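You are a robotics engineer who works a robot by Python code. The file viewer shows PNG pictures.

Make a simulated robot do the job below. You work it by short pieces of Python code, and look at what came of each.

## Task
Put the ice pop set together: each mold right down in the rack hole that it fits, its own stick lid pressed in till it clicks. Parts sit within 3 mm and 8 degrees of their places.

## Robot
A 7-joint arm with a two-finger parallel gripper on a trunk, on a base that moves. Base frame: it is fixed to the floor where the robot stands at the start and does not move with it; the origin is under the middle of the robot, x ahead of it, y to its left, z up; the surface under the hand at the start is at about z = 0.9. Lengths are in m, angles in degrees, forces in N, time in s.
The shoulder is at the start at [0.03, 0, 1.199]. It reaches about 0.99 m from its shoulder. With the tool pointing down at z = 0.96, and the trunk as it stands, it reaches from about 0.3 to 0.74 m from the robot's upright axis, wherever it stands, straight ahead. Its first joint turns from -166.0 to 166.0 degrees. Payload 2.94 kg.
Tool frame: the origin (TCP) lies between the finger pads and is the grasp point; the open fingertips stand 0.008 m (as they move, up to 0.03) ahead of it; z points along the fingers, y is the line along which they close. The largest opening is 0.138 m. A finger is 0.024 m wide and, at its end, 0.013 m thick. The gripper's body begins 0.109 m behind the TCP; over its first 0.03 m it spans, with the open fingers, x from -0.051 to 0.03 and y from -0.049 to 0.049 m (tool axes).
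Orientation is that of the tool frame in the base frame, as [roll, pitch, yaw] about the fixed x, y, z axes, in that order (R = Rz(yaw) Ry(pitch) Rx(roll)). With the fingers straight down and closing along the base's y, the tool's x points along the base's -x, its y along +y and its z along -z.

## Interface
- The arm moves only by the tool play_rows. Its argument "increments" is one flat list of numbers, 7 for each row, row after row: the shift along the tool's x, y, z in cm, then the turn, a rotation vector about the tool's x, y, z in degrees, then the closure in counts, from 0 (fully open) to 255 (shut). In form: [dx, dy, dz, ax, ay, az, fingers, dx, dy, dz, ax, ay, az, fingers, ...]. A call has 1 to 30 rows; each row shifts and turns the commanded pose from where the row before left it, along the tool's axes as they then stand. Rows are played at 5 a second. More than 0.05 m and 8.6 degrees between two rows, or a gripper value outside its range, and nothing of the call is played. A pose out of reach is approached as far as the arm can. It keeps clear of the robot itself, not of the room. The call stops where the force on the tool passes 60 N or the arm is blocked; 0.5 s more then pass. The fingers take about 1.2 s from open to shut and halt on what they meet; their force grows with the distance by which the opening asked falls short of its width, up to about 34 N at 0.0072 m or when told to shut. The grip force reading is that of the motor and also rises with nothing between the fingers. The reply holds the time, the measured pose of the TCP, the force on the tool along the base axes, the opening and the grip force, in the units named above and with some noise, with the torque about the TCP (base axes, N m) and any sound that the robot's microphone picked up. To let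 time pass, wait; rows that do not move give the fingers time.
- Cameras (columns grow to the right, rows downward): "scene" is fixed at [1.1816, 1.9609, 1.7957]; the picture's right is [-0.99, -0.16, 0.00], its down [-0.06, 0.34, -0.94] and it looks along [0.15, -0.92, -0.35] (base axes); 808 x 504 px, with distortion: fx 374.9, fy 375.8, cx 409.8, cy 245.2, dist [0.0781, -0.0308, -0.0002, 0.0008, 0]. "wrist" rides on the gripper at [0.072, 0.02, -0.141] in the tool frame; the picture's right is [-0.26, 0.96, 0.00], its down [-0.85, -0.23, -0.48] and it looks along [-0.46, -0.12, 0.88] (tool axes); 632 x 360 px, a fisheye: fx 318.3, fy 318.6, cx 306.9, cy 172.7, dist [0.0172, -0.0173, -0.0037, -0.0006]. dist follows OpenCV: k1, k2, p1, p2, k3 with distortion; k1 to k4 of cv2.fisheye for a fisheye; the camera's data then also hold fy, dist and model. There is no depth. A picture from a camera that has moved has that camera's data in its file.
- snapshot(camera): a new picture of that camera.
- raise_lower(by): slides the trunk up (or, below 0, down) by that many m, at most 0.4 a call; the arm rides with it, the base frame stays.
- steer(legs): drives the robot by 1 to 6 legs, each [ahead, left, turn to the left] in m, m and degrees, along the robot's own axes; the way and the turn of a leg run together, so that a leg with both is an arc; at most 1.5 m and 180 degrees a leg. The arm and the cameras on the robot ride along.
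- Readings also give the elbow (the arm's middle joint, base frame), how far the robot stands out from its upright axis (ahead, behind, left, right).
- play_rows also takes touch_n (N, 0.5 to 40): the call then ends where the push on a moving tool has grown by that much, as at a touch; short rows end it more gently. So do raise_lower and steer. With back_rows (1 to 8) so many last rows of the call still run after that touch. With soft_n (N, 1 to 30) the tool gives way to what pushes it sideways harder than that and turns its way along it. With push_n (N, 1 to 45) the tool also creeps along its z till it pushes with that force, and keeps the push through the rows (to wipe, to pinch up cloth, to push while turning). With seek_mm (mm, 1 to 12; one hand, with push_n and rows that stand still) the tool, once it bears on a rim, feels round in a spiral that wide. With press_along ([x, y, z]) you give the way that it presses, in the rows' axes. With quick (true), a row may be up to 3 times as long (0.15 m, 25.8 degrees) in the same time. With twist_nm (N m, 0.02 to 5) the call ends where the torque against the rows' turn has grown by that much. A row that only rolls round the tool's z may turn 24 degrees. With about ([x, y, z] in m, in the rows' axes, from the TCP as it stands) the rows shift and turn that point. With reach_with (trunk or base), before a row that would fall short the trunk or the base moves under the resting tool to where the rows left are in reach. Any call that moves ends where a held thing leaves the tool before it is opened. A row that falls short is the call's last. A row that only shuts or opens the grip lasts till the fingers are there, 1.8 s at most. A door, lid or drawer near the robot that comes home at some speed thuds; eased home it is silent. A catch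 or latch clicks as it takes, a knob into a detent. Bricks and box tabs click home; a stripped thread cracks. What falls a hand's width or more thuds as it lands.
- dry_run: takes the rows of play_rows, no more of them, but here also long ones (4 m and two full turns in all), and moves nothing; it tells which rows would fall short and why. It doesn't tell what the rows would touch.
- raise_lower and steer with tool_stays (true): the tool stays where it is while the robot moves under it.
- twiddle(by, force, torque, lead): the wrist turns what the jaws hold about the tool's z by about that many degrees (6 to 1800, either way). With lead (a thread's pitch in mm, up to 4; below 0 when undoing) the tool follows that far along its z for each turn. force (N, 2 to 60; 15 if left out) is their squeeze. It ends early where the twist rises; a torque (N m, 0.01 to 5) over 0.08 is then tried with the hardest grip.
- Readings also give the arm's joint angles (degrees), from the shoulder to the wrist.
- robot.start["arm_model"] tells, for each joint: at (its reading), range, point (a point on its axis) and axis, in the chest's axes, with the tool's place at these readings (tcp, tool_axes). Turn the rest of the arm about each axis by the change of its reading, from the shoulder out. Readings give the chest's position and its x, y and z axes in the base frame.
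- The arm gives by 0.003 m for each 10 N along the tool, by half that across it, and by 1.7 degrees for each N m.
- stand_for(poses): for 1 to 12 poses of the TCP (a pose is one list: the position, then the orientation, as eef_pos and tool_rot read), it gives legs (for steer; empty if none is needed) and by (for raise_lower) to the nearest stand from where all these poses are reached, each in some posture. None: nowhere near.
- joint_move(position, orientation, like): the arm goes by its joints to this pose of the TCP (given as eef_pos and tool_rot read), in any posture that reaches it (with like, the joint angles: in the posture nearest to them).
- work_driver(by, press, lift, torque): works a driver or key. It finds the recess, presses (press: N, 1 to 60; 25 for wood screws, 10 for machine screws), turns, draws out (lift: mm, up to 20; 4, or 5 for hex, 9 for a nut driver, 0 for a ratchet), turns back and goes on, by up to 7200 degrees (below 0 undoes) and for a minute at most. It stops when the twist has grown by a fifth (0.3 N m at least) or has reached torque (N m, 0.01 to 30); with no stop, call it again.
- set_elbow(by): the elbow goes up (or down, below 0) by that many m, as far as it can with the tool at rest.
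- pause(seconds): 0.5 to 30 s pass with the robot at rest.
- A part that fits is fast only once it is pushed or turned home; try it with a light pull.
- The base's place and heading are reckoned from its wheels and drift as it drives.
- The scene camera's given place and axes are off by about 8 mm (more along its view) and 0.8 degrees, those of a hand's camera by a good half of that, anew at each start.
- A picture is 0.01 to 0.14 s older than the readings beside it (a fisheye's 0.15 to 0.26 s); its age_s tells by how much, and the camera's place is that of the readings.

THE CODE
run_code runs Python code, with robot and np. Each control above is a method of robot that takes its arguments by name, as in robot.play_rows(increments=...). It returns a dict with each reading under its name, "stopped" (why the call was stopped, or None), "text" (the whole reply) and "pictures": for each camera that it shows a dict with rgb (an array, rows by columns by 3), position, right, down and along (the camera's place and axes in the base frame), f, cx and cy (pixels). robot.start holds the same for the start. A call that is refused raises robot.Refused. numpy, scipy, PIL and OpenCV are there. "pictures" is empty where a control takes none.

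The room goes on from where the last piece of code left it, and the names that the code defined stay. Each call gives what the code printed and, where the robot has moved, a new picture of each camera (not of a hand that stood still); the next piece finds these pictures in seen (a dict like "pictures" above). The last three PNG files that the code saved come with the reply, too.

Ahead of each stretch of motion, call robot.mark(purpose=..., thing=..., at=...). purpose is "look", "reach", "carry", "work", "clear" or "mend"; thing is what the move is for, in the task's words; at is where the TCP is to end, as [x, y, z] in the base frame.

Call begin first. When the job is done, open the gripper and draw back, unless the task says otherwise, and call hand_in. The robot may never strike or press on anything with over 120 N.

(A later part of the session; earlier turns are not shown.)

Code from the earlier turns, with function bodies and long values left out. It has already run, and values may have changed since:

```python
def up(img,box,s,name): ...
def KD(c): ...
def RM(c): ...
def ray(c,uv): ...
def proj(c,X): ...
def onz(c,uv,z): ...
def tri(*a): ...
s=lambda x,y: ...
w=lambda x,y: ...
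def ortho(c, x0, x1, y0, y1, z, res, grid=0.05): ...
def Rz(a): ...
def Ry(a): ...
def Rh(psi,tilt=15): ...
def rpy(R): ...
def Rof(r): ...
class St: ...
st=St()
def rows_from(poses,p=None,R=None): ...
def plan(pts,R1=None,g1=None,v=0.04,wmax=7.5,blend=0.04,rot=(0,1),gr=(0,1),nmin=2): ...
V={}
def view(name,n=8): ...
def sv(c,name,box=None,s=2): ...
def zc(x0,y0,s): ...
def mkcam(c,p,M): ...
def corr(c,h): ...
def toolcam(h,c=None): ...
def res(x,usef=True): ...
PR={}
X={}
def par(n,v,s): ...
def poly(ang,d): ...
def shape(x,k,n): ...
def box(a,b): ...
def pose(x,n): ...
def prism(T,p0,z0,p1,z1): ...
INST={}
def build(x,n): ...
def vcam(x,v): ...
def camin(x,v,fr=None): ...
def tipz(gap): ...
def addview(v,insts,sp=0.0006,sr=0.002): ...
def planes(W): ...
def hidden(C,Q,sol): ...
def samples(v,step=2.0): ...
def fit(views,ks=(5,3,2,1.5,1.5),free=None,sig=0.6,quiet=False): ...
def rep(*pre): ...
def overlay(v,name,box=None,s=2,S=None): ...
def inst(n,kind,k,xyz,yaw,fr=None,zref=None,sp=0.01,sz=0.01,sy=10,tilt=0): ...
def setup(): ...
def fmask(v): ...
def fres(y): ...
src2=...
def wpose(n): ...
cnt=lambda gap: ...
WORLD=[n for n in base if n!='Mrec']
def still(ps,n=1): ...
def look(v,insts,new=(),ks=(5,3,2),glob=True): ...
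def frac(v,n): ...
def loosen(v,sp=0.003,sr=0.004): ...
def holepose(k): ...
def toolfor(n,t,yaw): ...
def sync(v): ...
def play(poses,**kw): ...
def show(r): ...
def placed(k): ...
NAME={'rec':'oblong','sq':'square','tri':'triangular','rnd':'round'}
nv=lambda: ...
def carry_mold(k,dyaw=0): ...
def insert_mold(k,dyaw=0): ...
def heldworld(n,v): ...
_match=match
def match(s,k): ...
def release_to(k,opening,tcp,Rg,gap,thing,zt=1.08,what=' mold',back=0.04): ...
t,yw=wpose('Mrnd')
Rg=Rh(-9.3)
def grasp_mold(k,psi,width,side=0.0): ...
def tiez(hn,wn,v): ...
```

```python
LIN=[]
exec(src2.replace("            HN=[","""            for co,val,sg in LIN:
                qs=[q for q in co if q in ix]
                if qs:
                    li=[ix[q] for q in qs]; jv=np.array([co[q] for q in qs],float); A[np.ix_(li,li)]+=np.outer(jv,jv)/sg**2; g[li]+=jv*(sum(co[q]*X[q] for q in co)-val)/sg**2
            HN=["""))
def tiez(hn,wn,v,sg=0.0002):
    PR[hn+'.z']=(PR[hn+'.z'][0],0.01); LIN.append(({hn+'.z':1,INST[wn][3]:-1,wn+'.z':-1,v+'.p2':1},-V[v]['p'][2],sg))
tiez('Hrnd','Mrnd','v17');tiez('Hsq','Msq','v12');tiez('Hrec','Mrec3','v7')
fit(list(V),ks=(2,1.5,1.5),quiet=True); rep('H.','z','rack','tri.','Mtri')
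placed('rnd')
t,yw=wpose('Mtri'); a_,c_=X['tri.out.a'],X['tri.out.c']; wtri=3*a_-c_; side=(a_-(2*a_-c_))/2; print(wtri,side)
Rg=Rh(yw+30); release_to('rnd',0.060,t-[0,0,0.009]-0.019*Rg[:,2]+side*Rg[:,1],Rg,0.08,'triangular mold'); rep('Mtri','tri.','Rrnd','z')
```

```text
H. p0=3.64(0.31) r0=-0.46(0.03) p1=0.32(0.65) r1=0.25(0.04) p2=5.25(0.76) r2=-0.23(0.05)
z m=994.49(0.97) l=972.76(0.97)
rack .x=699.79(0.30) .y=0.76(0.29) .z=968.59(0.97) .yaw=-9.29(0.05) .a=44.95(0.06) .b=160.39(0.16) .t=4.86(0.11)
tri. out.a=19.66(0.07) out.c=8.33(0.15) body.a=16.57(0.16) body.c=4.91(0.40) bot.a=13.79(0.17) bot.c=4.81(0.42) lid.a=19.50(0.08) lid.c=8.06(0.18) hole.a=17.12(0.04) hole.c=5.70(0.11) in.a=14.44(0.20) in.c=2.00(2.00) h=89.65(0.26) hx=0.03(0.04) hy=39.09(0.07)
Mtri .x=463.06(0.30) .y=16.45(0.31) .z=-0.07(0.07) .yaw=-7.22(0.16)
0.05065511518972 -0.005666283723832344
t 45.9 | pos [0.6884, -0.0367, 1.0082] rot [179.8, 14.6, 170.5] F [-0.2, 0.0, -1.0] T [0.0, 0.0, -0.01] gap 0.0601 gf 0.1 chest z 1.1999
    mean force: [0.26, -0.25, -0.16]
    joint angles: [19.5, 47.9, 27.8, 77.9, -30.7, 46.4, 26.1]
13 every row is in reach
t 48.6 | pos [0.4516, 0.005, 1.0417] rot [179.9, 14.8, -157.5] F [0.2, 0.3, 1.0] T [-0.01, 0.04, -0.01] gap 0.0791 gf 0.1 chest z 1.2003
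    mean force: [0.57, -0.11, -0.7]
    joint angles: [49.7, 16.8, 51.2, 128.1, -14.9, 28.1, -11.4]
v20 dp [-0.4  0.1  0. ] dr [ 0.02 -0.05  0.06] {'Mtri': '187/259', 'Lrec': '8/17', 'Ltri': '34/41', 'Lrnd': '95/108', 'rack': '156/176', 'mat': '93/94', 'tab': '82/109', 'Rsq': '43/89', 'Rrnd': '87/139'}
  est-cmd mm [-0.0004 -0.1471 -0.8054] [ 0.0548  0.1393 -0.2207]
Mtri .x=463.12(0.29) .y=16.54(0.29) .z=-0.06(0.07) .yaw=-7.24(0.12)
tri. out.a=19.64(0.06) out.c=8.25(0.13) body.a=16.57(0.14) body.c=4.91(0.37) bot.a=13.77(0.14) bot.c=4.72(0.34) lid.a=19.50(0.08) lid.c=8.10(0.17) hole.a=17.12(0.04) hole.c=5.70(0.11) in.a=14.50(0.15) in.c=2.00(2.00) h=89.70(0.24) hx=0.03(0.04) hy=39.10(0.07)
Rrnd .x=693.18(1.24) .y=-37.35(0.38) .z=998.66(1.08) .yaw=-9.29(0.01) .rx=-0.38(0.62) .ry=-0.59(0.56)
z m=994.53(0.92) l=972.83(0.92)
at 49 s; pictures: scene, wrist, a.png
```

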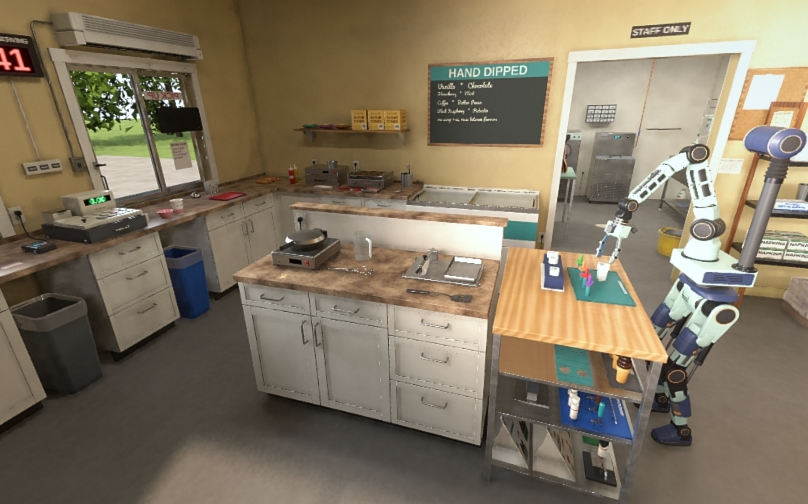

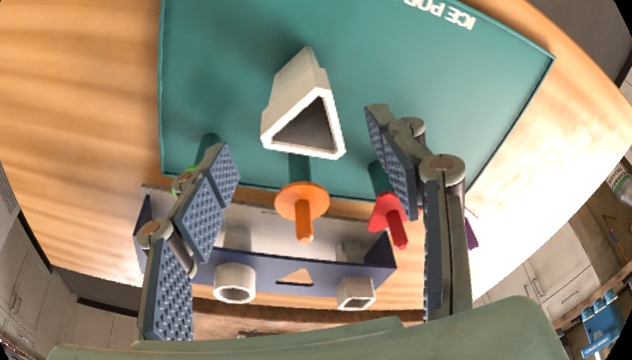

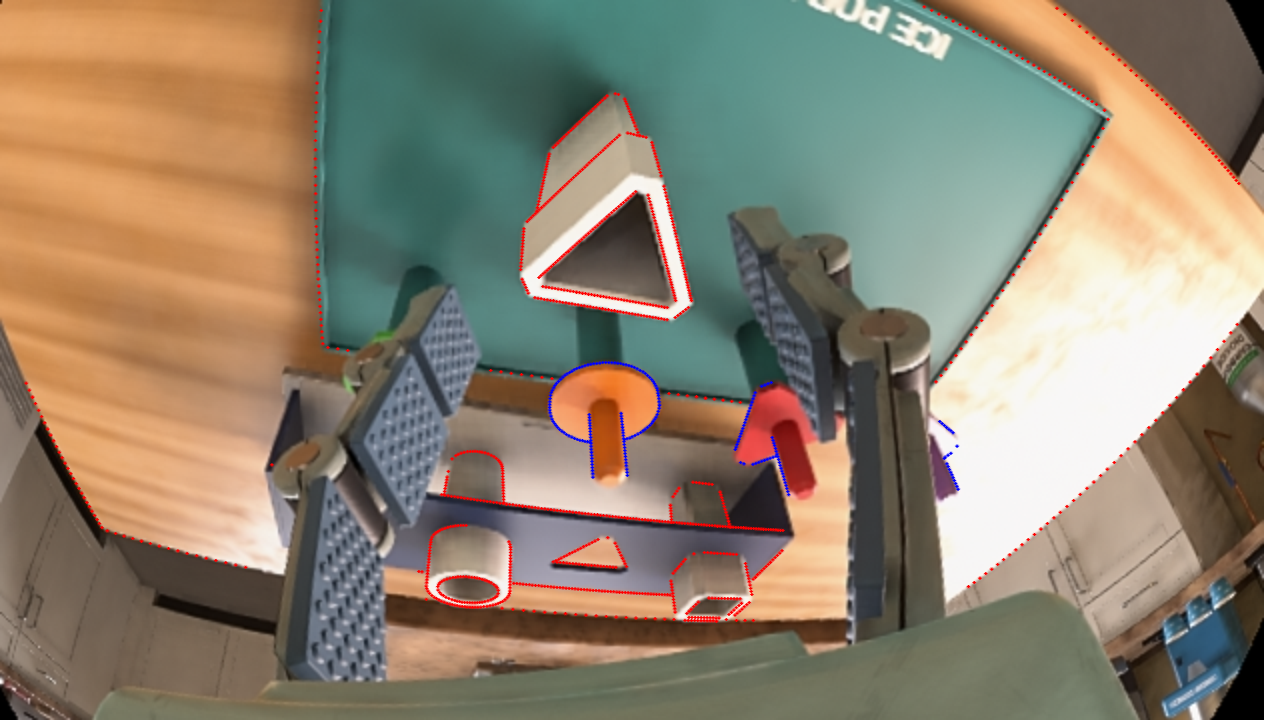

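```python
def grasp_mold(k,psi,width,side=0.0):
    n='M'+k; sync(list(V)[-1]); t,yw=wpose(n); Rg=Rh(psi); tcp=t-[0,0,0.009]-0.019*Rg[:,2]+(side-0.0005)*Rg[:,1]
    robot.mark(purpose='reach',thing=NAME[k]+' mold',at=list(tcp))
    play(still(plan([tcp],Rg,cnt(width+0.02),v=0.015)))
    v=nv(); look(v,WORLD,glob=False); loosen(v)
    if frac(v,n)<0.4: print('NOT THERE'); overlay(v,'a.png'); return False
    r=play(still([(st.p,st.R,cnt(width-0.009))]))
    inst('H'+k,'mold',k,Rz(-psi)@(t-tcp),(yw-psi) if k!='rnd' else 0,fr=Rh(0),sp=0.002,sz=0.002,sy=2,tilt=1.5); WORLD.remove(n)
    v=nv(); look(v,WORLD+['H'+k],['H'+k],glob=False); tiez('H'+k,n,v); fit(list(V),ks=(2,1.5),quiet=True); rep('H'+k); return abs(r['finger_gap']-width)<0.004 and r['finger_force']>20
if grasp_mold('tri',wpose('Mtri')[1]+30,wtri,side): carry_mold('tri')
```

```text
t 49.7 | pos [0.4621, 0.0106, 1.0035] rot [179.9, 15.2, -157.5] F [-0.9, -0.8, -0.1] T [-0.01, -0.01, -0.03] gap 0.0711 gf 0.1 chest z 1.2003
    joint angles: [40.3, 22.3, 42.5, 128.0, -22.9, 22.6, -4.1]
v21 dp [-0.7 -1.2  3. ] dr [ 0.06  0.09 -0.03] {'Mtri': '217/315', 'Lrec': '44/53', 'Ltri': '17/19', 'Lrnd': '100/120', 'Lsq': '2/8', 'rack': '164/184', 'mat': '102/110', 'tab': '60/82', 'Rsq': '11/45', 'Rrnd': '42/81'}
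  est-cmd mm [0.1042 0.5966 2.9819] [ 0.1981 -0.0132 -0.2931]
t 50.7 | pos [0.4621, 0.0104, 1.0038] rot [180.0, 15.2, -157.5] F [0.2, -0.3, -0.2] T [-0.01, -0.04, -0.02] gap 0.0506 gf 28.0 chest z 1.2003
    mean force: [0.02, 0.05, 0.17]
    joint angles: [40.3, 22.3, 42.5, 128.1, -22.9, 22.6, -4.1]
v22 dp [0.1 0.2 0. ] dr [ 0.01  0.09 -0.01] {'Lrec': '48/63', 'Lrnd': '97/123', 'Lsq': '12/22', 'rack': '157/168', 'mat': '104/114', 'tab': '56/79', 'Rrec': '1/26', 'Rsq': '6/22', 'Rrnd': '24/35', 'Htri': '191/264'}
  est-cmd mm [0.9167 1.7372 0.3323] [ 0.0808 -0.0408 -0.2924]
Htri .x=4.01(0.32) .y=6.33(0.26) .z=-9.69(0.92) .yaw=-29.86(0.19) .rx=-0.34(0.14) .ry=0.34(0.15)
[0.7046 0.032  1.082 ] [ 179.6451   15.3446 -159.5098] 14 every row is in reach
t 53.7 | pos [0.7034, 0.0297, 1.0825] rot [179.7, 15.6, -159.8] F [-0.2, -0.2, -0.1] T [0.0, -0.01, 0.0] gap 0.0506 gf 28.5 chest z 1.2002
    mean force: [0.59, -0.07, -0.61]
    joint angles: [22.3, 48.7, 41.7, 69.4, -30.5, 57.5, -2.5]
v23 dp [0.3 0.2 0. ] dr [-0.04  0.09  0.06] {'rack': '259/285', 'mat': '5/6', 'tab': '87/87', 'Rrec': '94/154', 'Rsq': '88/119', 'Rrnd': '162/191', 'Htri': '151/261'}
  est-cmd mm [-0.7008 -1.9502  0.6771] [ 0.0179 -0.1338 -0.2161]
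Htri .x=4.05(0.30) .y=6.31(0.25) .z=-9.74(0.92) .yaw=-29.89(0.16) .rx=-0.31(0.12) .ry=0.37(0.14)
rack .x=699.87(0.27) .y=0.80(0.26) .z=968.53(0.91) .yaw=-9.27(0.05) .a=44.95(0.06) .b=160.36(0.15) .t=4.85(0.10)
off mm [-0.6495 -1.9467 74.4397]
at 54 s; pictures: scene, wrist, a.png
```

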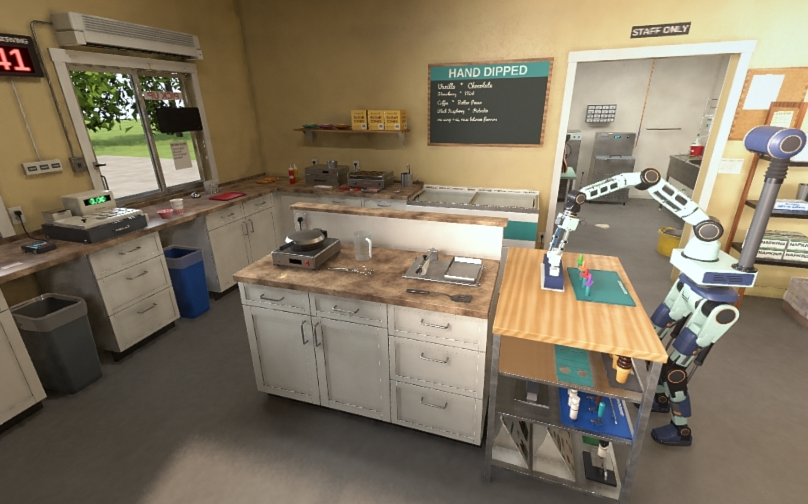

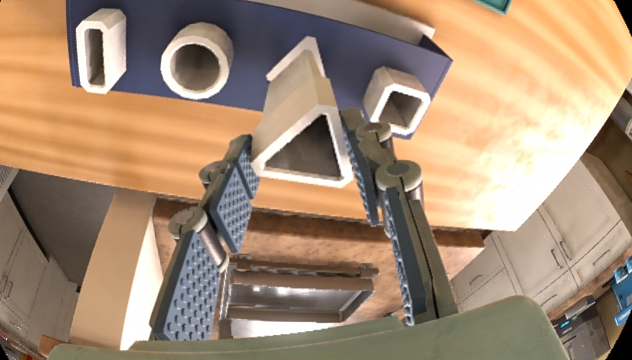

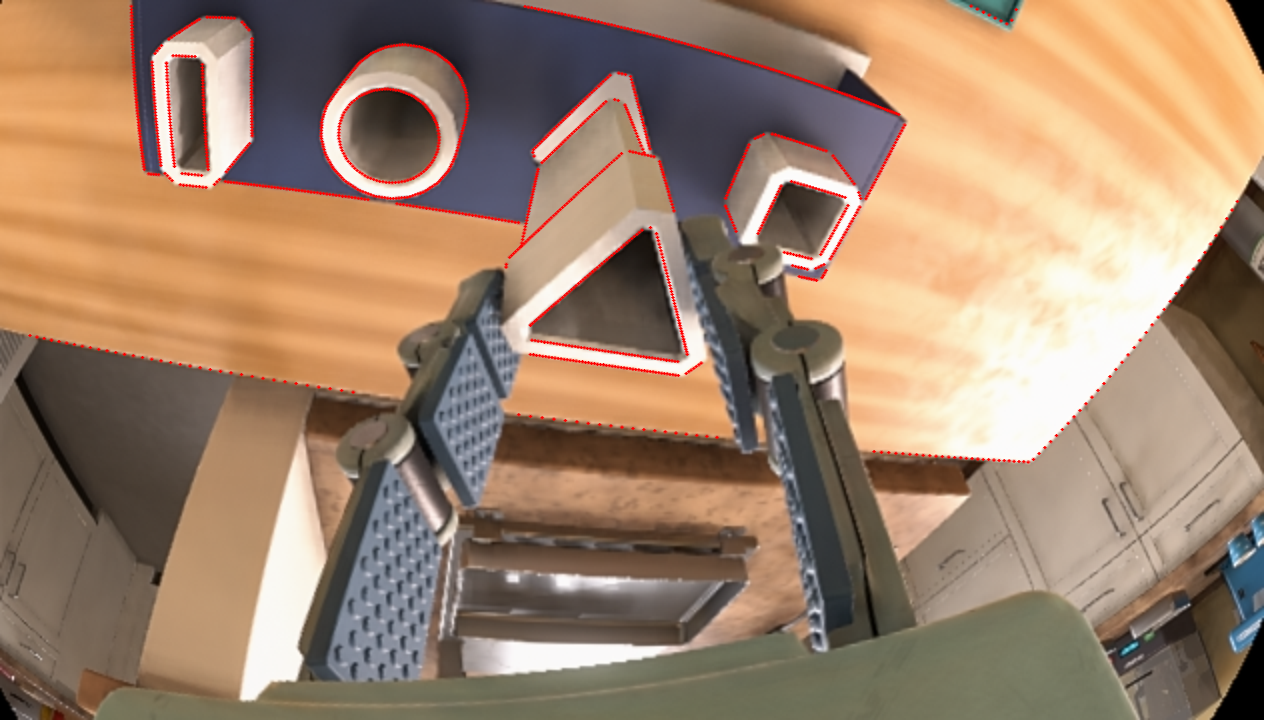

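```python
st.R=Rz(-0.2)@st.R
insert_mold('tri'); print(heldworld('Htri',list(V)[-1])); rep('Rrec','Rrnd','Rsq','Lrec','Ltri','Lrnd','Lsq','h','lt','z')
im=np.clip(V['v7']['rgb'],0,255).astype(np.uint8); im2=np.clip(V['v22']['rgb'],0,255).astype(np.uint8)
sv(np.hstack([im[30:250,385:525],im2[100:320,250:360]]),'b.png',None,5)
```

```text
t 57.7 | pos [0.7054, 0.0324, 1.0073] rot [179.7, 15.6, -159.8] F [1.5, -0.4, -0.5] T [0.02, -0.03, 0.0] gap 0.0506 gf 27.6 chest z 1.2002
    joint angles: [20.9, 53.2, 38.0, 73.1, -32.5, 49.0, -0.8]
    stopped in row 16: the force on the tool changed by as much as was asked; the commanded pose now lies on the row's line, as far along as the tool got
v24 dp [-0.4  0.1  0.4] dr [-0.01  0.05  0.02] {'Lrec': '27/34', 'rack': '266/294', 'mat': '23/23', 'tab': '77/81', 'Rrec': '128/195', 'Rsq': '94/109', 'Rrnd': '155/241', 'Htri': '166/203'}
  est-cmd mm [-0.958   0.0697  0.7638] [ 0.0188 -0.1118 -0.2469]
off seat mm [-0.1464  0.4789 -0.198 ]
(array([0.7059, 0.0399, 0.9986]), array([ 0.055 , -0.1262, -9.4432]))
Rrec .x=681.37(0.32) .y=-114.64(0.32) .z=998.47(0.91) .yaw=-9.25(0.19) .rx=-0.29(0.25) .ry=-0.23(0.21)
Rrnd .x=693.20(0.29) .y=-37.12(0.28) .z=998.53(0.91) .yaw=-9.29(0.01) .rx=-0.82(0.22) .ry=-0.78(0.25)
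Rsq .x=719.47(0.29) .y=116.81(0.28) .z=998.71(0.91) .yaw=-10.02(0.29) .rx=-0.27(0.25) .ry=-0.01(0.23)
Lrec .x=577.45(0.25) .y=204.85(0.25) .z=0.14(0.07) .yaw=58.57(0.15)
Ltri .x=567.58(0.24) .y=115.63(0.24) .z=0.05(0.07) .yaw=153.63(0.19)
Lrnd .x=557.45(0.25) .y=26.14(0.25) .z=-0.07(0.07) .yaw=-0.00(0.01)
Lsq .x=547.50(0.29) .y=-63.50(0.28) .z=-0.12(0.08) .yaw=53.99(0.54)
h c=30.08(0.07) r=6.89(0.05) h=37.00(0.01)
lt =4.76(0.12)
z m=994.49(0.91) l=972.81(0.91)
at 58 s; pictures: scene, wrist, a.png, b.png
```

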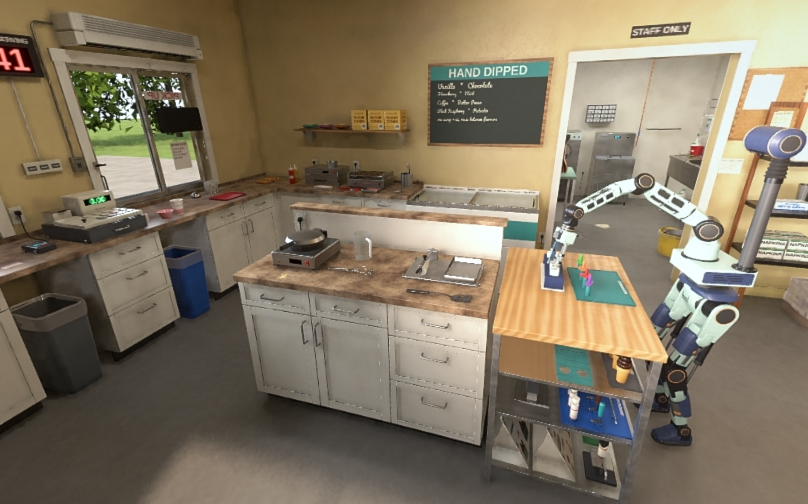

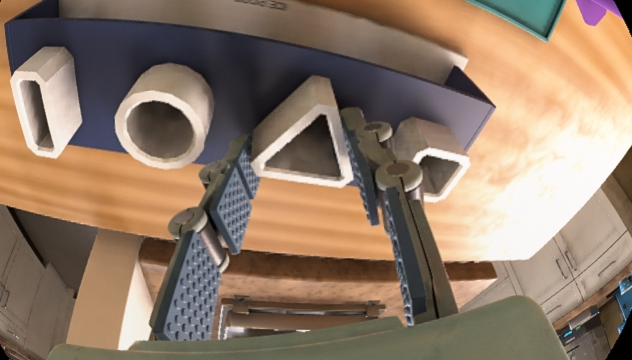

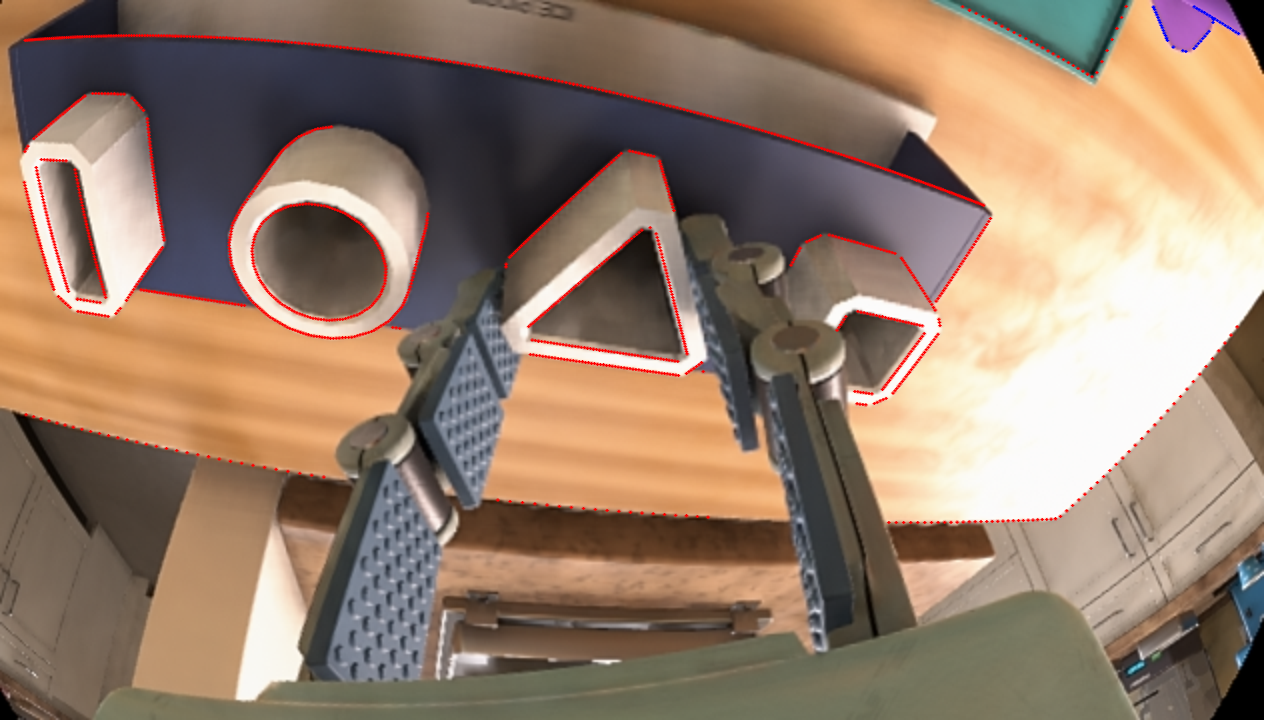

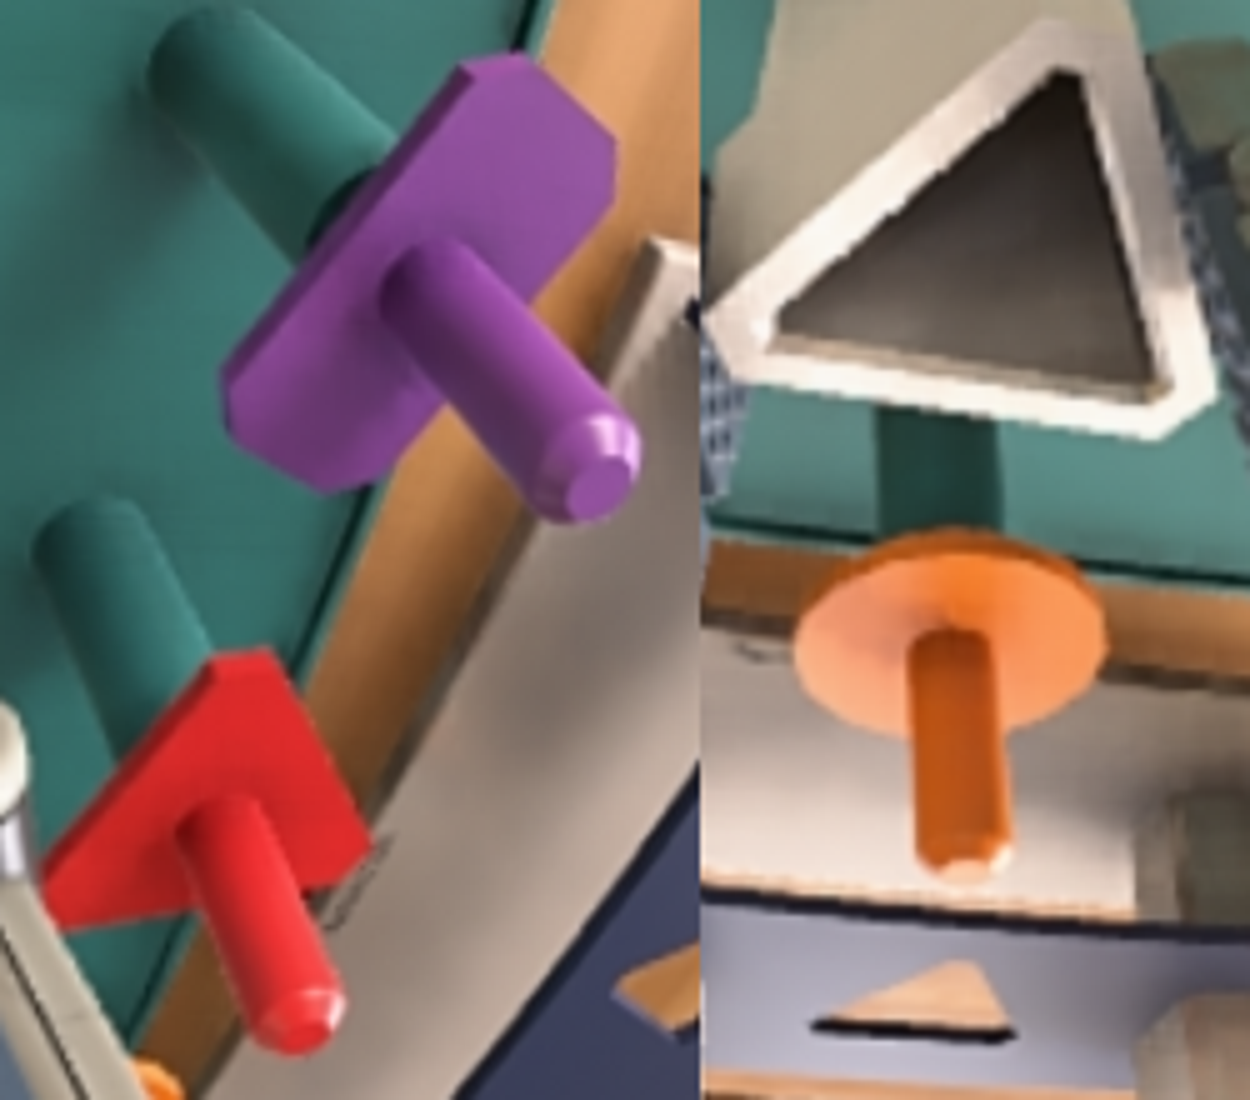

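```python
placed('tri')
LN={'tri':'red triangular stick lid','rec':'purple oblong stick lid','sq':'green square stick lid','rnd':'orange round stick lid'}
SYM={'tri':120,'rec':180,'sq':90,'rnd':1e-6}
def lidturn(k):
    d=wpose('R'+k)[1]-wpose('L'+k)[1]; s=SYM[k]; return (d+s/2)%s-s/2
def lidgrasp(k,psi):
    t,yw=wpose('L'+k); Rg=Rh(psi); return t+[0,0,0.0230]-0.0135*Rg[:,2]-0.0005*Rg[:,1],Rg
PSI={'tri':-12-lidturn('tri'),'rec':-25-lidturn('rec'),'sq':5-lidturn('sq'),'rnd':0}; print(PSI)
release_to('tri',0.059,*lidgrasp('tri',PSI['tri']),0.05,LN['tri'],zt=1.078,back=0.045); rep('Ltri','Rtri','z')
```

```text
{'tri': np.float64(30.91948605728163), 'rec': np.float64(42.81713620892518), 'sq': np.float64(-20.991546685044355), 'rnd': 0}
t 58.2 | pos [0.7029, 0.0334, 1.0081] rot [179.6, 15.5, -159.2] F [0.2, 0.8, -0.4] T [0.02, 0.0, -0.02] gap 0.0584 gf 0.1 chest z 1.2002
    mean force: [0.24, 0.26, 0.26]
    joint angles: [21.0, 53.1, 38.2, 73.4, -32.5, 48.9, -1.2]
10 every row is in reach
t 60.3 | pos [0.5542, 0.1073, 1.051] rot [-179.8, 15.2, -149.1] F [1.0, -0.5, 0.4] T [0.02, -0.01, -0.02] gap 0.0496 gf 0.1 chest z 1.1996
    mean force: [-0.3, -0.12, -0.41]
    joint angles: [27.2, 31.7, 46.2, 106.1, -28.2, 39.0, 0.9]
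v25 dp [-1.  -0.6  0. ] dr [-0.02  0.01 -0.1 ] {'Lrec': '46/48', 'Ltri': '99/111', 'Lrnd': '103/128', 'Lsq': '96/100', 'rack': '166/190', 'mat': '48/48', 'tab': '97/97', 'Rrec': '88/115', 'Rsq': '60/85', 'Rrnd': '104/152', 'Rtri': '36/49'}
  est-cmd mm [-1.7631 -0.3801 -1.1982] [-0.0607 -0.174  -0.0657]
Ltri .x=567.59(0.23) .y=115.75(0.23) .z=0.06(0.07) .yaw=153.56(0.16)
Rtri .x=706.41(1.73) .y=39.65(0.63) .z=998.57(1.42) .yaw=-9.18(0.87) .rx=-0.01(0.66) .ry=0.00(0.75)
z m=994.58(0.88) l=972.84(0.88)
at 60 s; pictures: scene, wrist, a.png
```

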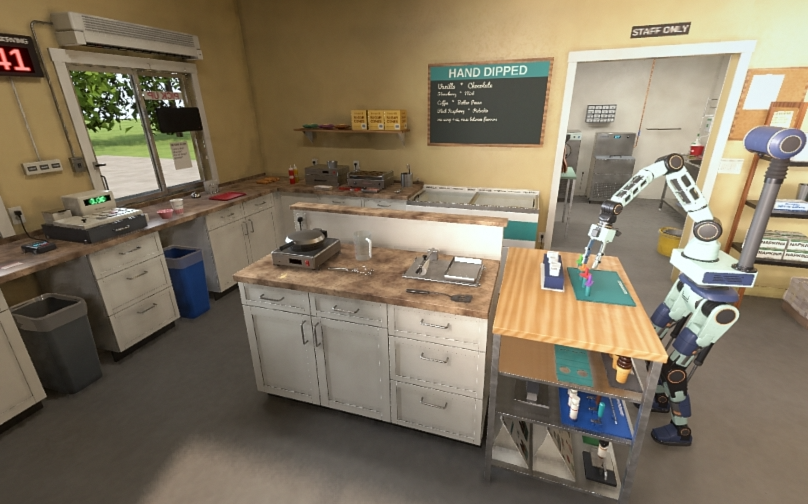

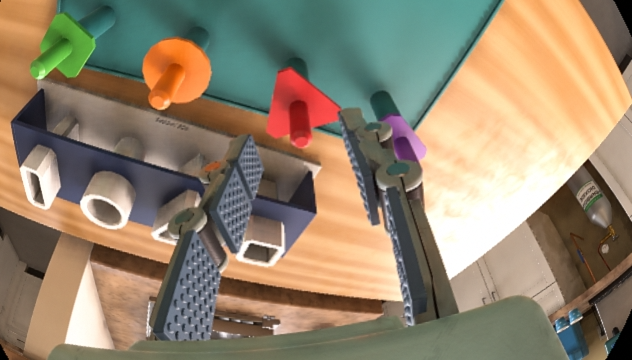

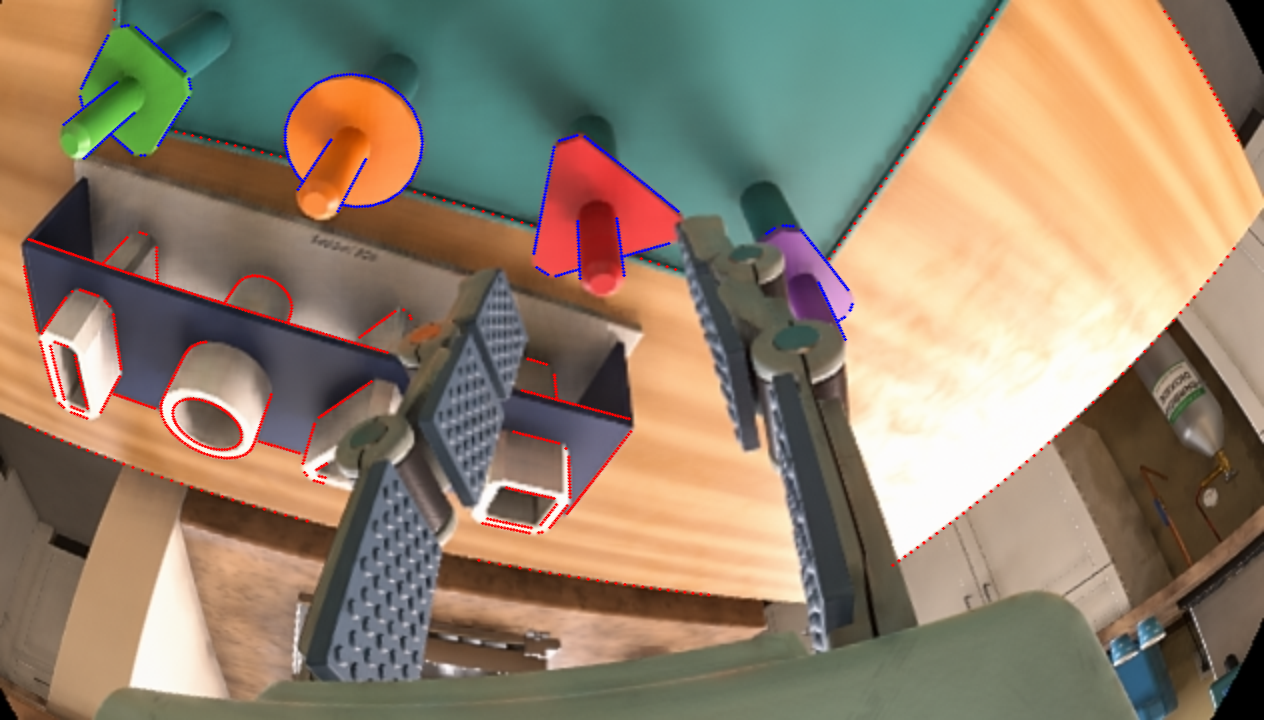

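```python
def grasp_lid(k):
    n='L'+k; psi=PSI[k]; sync(list(V)[-1]); t,yw=wpose(n); tcp,Rg=lidgrasp(k,psi)
    robot.mark(purpose='reach',thing=LN[k],at=list(tcp))
    play(plan([tcp],Rg,cnt(0.036),v=0.015))
    v=nv(); view(v); addview(v,WORLD,sp=0.004,sr=0.004); fit([v],ks=(8,5,3,2),free=lambda q:q.startswith(v+'.'),quiet=True)
    if frac(v,n)<0.4: print('NOT THERE'); overlay(v,'a.png'); return False
    r=play(still([(st.p,st.R,255)]))
    inst('G'+k,'lid',k,Rz(-psi)@(t-tcp),(yw-psi) if k!='rnd' else 0,fr=Rh(0),sp=0.002,sz=0.002,sy=2,tilt=0.7); WORLD.remove(n)
    v=nv(); look(v,WORLD+['G'+k],['G'+k],glob=False); tiez('G'+k,n,v); fit(list(V),ks=(2,1.5),quiet=True); rep('G'+k); print(heldworld('G'+k,v),wpose(n))
    overlay(v,'b.png',(200,60,400,220),5)
    return abs(r['finger_gap']-0.014)<0.004 and r['finger_force']>20
print(grasp_lid('tri'))
```

```text
t 61.7 | pos [0.5657, 0.1131, 1.0098] rot [179.9, 15.0, -149.1] F [-0.8, 0.0, -0.6] T [-0.01, -0.01, 0.02] gap 0.0376 gf 0.1 chest z 1.1996
    joint angles: [22.4, 36.6, 41.4, 105.0, -32.0, 35.3, 3.7]
t 62.6 | pos [0.5658, 0.1131, 1.0099] rot [180.0, 15.0, -149.1] F [0.2, 0.2, -0.2] T [-0.03, 0.02, 0.0] gap 0.014 gf 33.3 chest z 1.1996
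    mean force: [0.1, -0.17, 0.09]
    joint angles: [22.4, 36.6, 41.4, 105.0, -32.0, 35.3, 3.7]
v27 dp [-0.1  0.3  0.2] dr [ 0.12 -0.02 -0.01] {'Lrec': '99/104', 'Lrnd': '143/160', 'Lsq': '66/69', 'rack': '137/154', 'mat': '56/56', 'tab': '72/74', 'Rrec': '52/72', 'Rsq': '16/16', 'Rrnd': '103/167', 'Rtri': '94/142', 'Gtri': '63/63'}
  est-cmd mm [ 0.4902 -0.1362  1.3022] [ 0.0754 -0.0595 -0.0183]
Gtri .x=2.95(0.27) .y=0.54(0.23) .z=-37.41(0.89) .yaw=122.37(0.30) .rx=-0.04(0.68) .ry=0.05(0.61)
(array([0.5677, 0.1154, 0.9728]), array([  0.064 ,   0.004 , 153.2572])) (array([0.5676, 0.1158, 0.9728]), np.float64(153.51353295471972))
True
at 63 s; pictures: scene, wrist, b.png
```

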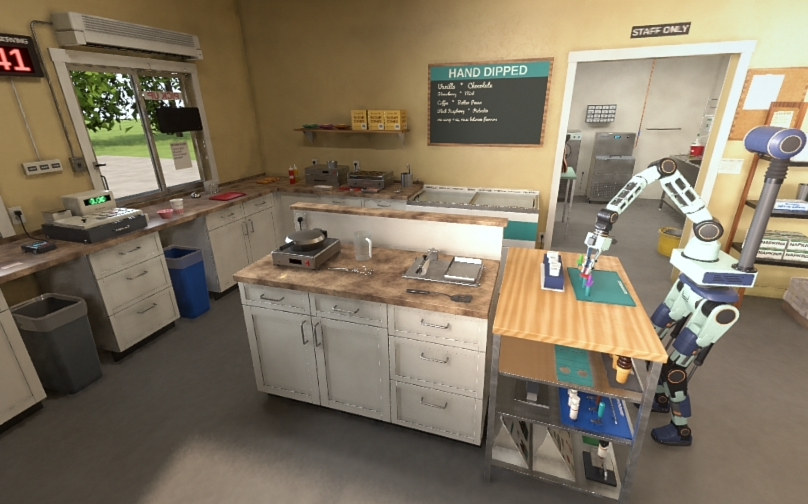

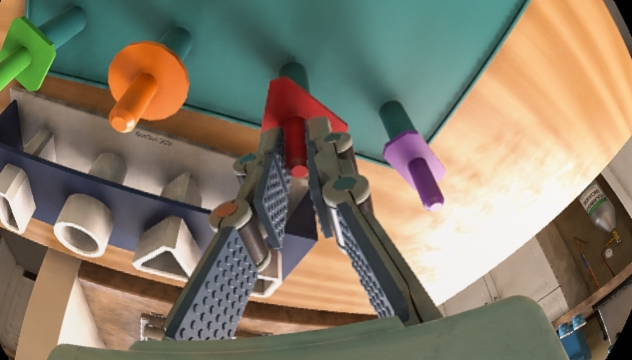

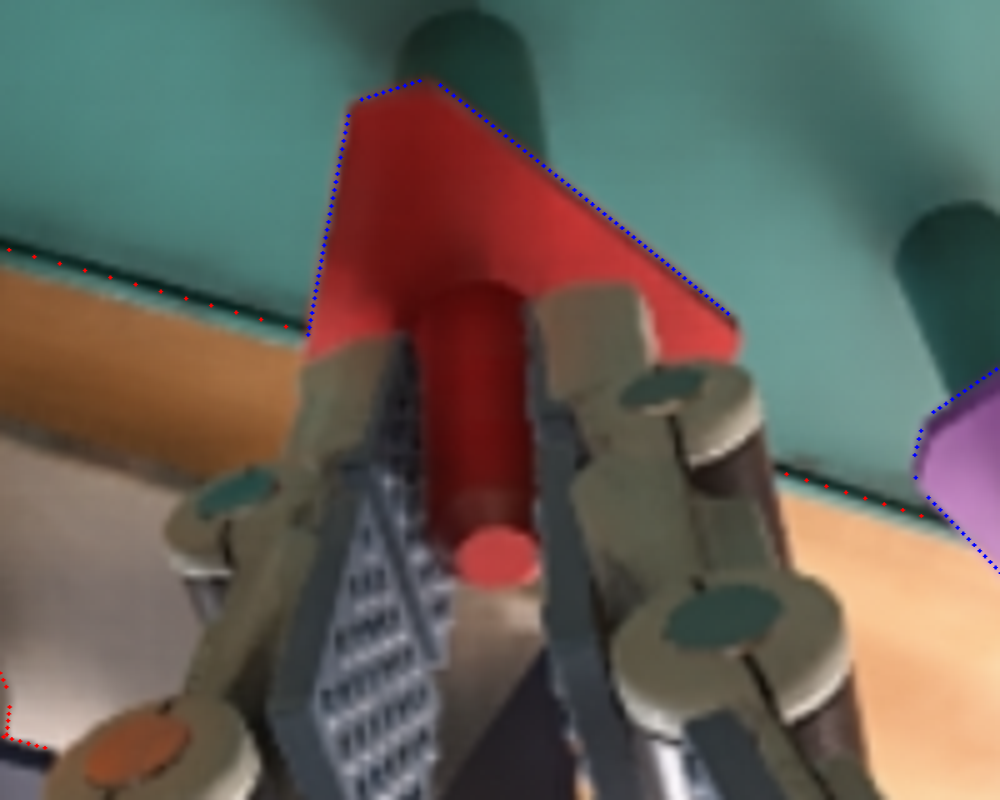

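```python
def lidtarget(k,dz=0):
    t,yw=wpose('R'+k)
    yaw=wpose('L'+k)[1]+lidturn(k) if k!='rnd' else PSI['rnd']-5
    return toolfor('G'+k,t+[0,0,X['lt']+dz],yaw)
def carry_lid(k,top=0.079,via=None):
    sync(list(V)[-1]); pt,Rt=lidtarget(k,0.079); pe,_=lidtarget(k); zt=pe[2]+top
    pts=[[*st.p[:2],zt]]+([[*via,zt]] if via else [])+[pt]
    ps=still(plan(pts,Rt,blend=[zt-st.p[2]-0.068,0.06],v=0.035,rot=(0.3,0.97)),2)
    d=robot.dry_run(increments=rows_from(ps+[(pe,Rt,st.g)]))['text']; print(pt,rpy(Rt),len(ps),d)
    if 'every row' not in d: return
    robot.mark(purpose='carry',thing=LN[k],at=list(pe))
    play(ps); v=nv(); look(v,WORLD+['G'+k]); rep('G'+k,'R'+k); overlay(v,'a.png')
    print('off mm',(vcam(X,v)[0]-lidtarget(k)[0])*1e3)
carry_lid('tri'); overlay(list(V)[-1],'b.png',(200,10,400,190),5)
sc=np.mean([robot.snapshot(camera='scene')['pictures']['scene']['rgb'].astype(float) for i in range(6)],0)
sv(sc,'c.png',(520,210,610,300),10)
```

```text
[0.7032 0.0398 1.1194] [179.9543  15.0476 168.1002] 13 every row is in reach
t 65.6 | pos [0.7037, 0.0413, 1.1169] rot [-179.9, 15.0, 168.2] F [0.4, 1.0, 0.3] T [-0.03, -0.02, -0.02] gap 0.014 gf 33.8 chest z 1.2002
    mean force: [0.21, -0.25, -0.3]
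    joint angles: [10.7, 44.0, 29.4, 65.7, -28.9, 62.2, 31.7]
v28 dp [-0.3  0.4  1. ] dr [-0.03 -0.06 -0.02] {'rack': '283/287', 'mat': '8/13', 'tab': '95/95', 'Rrec': '74/114', 'Rsq': '93/134', 'Rrnd': '122/154', 'Rtri': '100/137', 'Gtri': '59/64'}
  est-cmd mm [ 0.0615  1.9294 -1.7014] [-0.1827  0.0621  0.0396]
Gtri .x=2.90(0.26) .y=0.57(0.23) .z=-37.36(0.88) .yaw=122.49(0.25) .rx=0.02(0.67) .ry=-0.07(0.57)
Rtri .x=705.98(0.29) .y=39.80(0.26) .z=998.74(0.87) .yaw=-9.38(0.24) .rx=-0.06(0.20) .ry=-0.06(0.24)
off mm [ 0.1598  1.9134 77.2576]
at 66 s; pictures: scene, wrist, a.png, b.png, c.png
```

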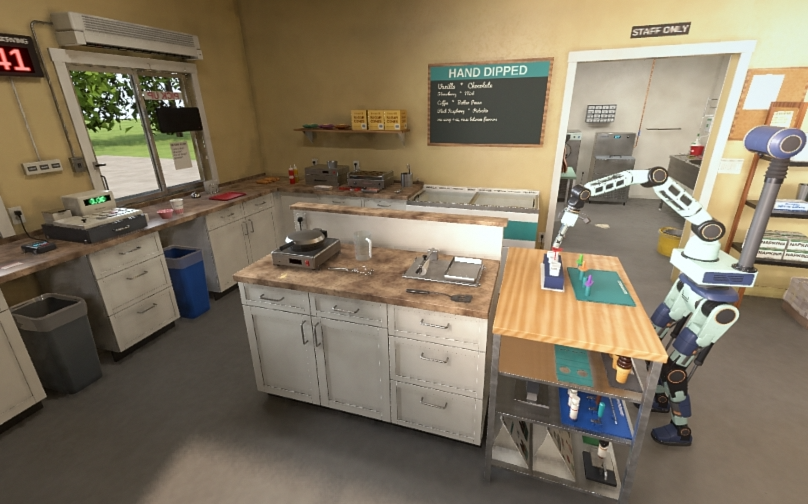

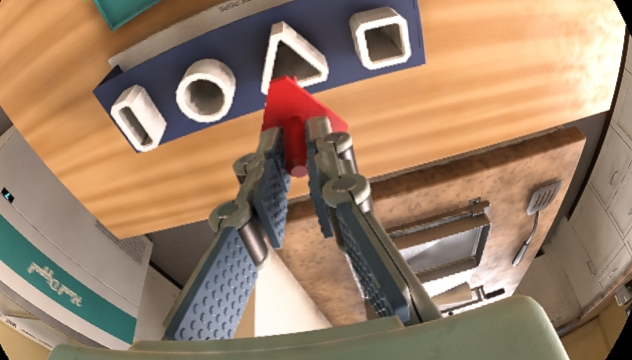

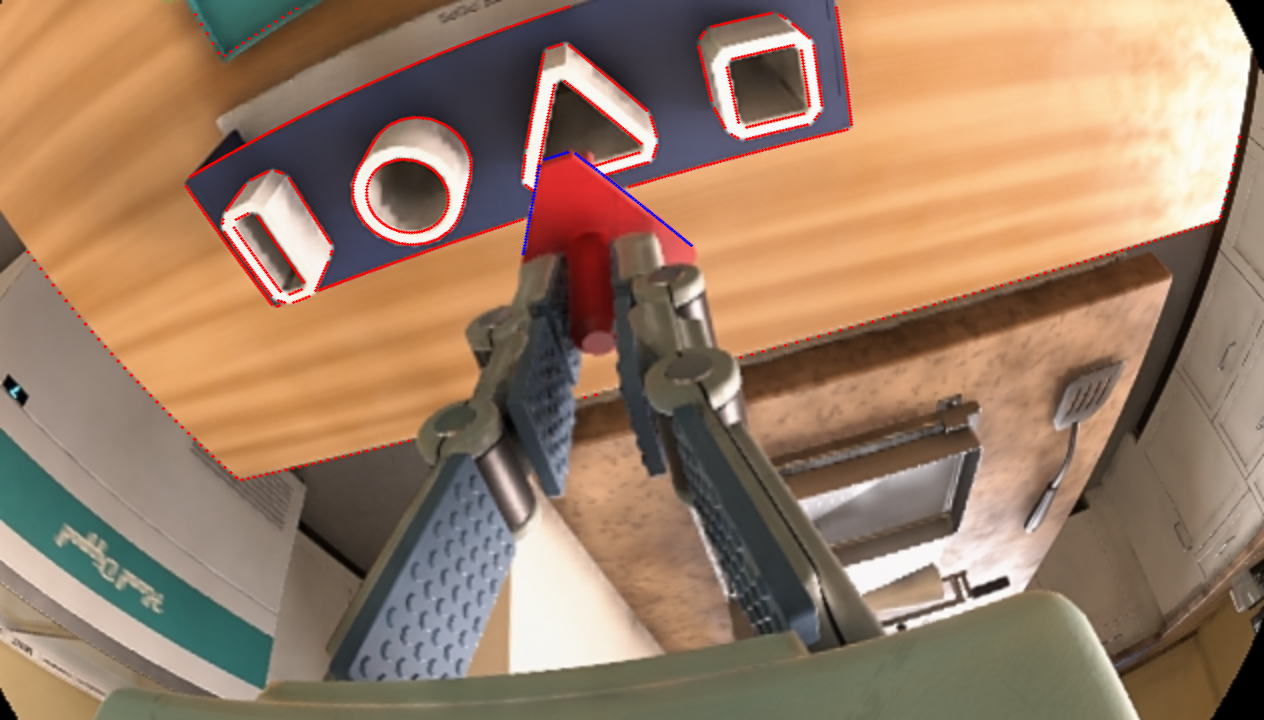

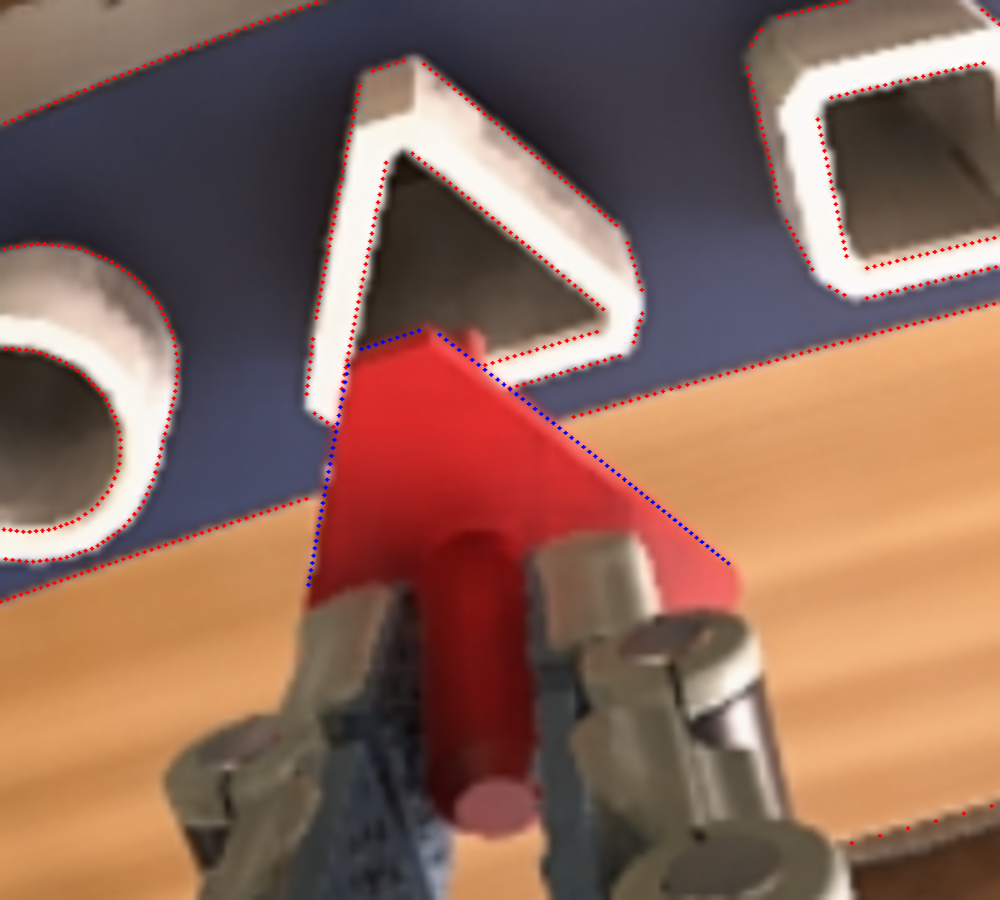

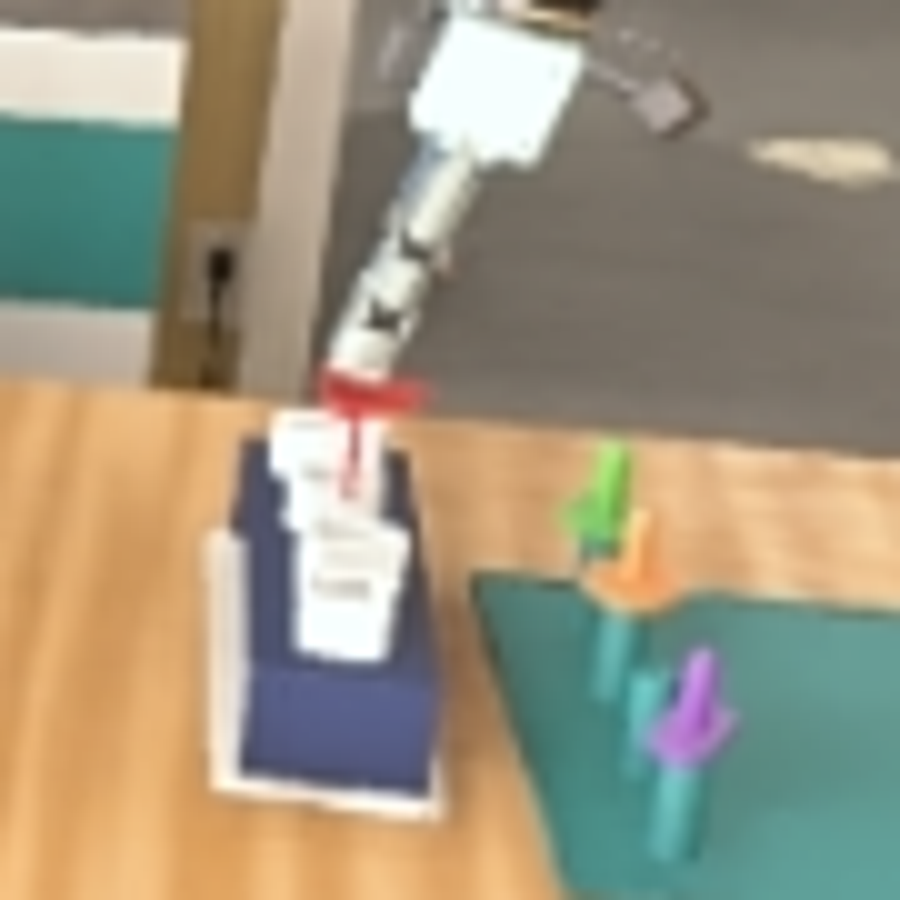

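```python
def lower_lid(k):
    sync(list(V)[-1]); pe,Rt=lidtarget(k)
    ps=plan([[*pe[:2],st.p[2]-0.015],pe-[0,0,0.003]],Rt,v=0.006,blend=0.005,rot=(0,0.2))
    play(ps,touch_n=4); v=nv()
    look(v,WORLD+['G'+k],glob=False); print('off seat mm',(vcam(X,v)[0]-pe)*1e3); overlay(v,'a.png',(200,30,400,190),5)
lower_lid('tri')
```

```text
t 69.8 | pos [0.7034, 0.0395, 1.0411] rot [-179.9, 15.0, 168.2] F [-0.4, 0.5, 0.7] T [-0.05, -0.01, -0.01] gap 0.014 gf 33.6 chest z 1.1997
    joint angles: [10.9, 48.1, 28.2, 71.3, -32.1, 53.2, 35.1]
    stopped in row 16: the force on the tool changed by as much as was asked; the commanded pose now lies on the row's line, as far along as the tool got
v29 dp [0.2 0.  0.2] dr [-0.07 -0.33  0.05] {'Lsq': '46/46', 'rack': '291/297', 'mat': '22/22', 'tab': '77/83', 'Rrec': '94/142', 'Rsq': '157/186', 'Rrnd': '131/193', 'Rtri': '70/81', 'Gtri': '61/64'}
  est-cmd mm [ 0.1706 -0.0812  0.2499] [-0.1858 -0.3438  0.041 ]
off seat mm [ 0.4943 -0.4274  0.8813]
at 70 s; pictures: scene, wrist, a.png
```

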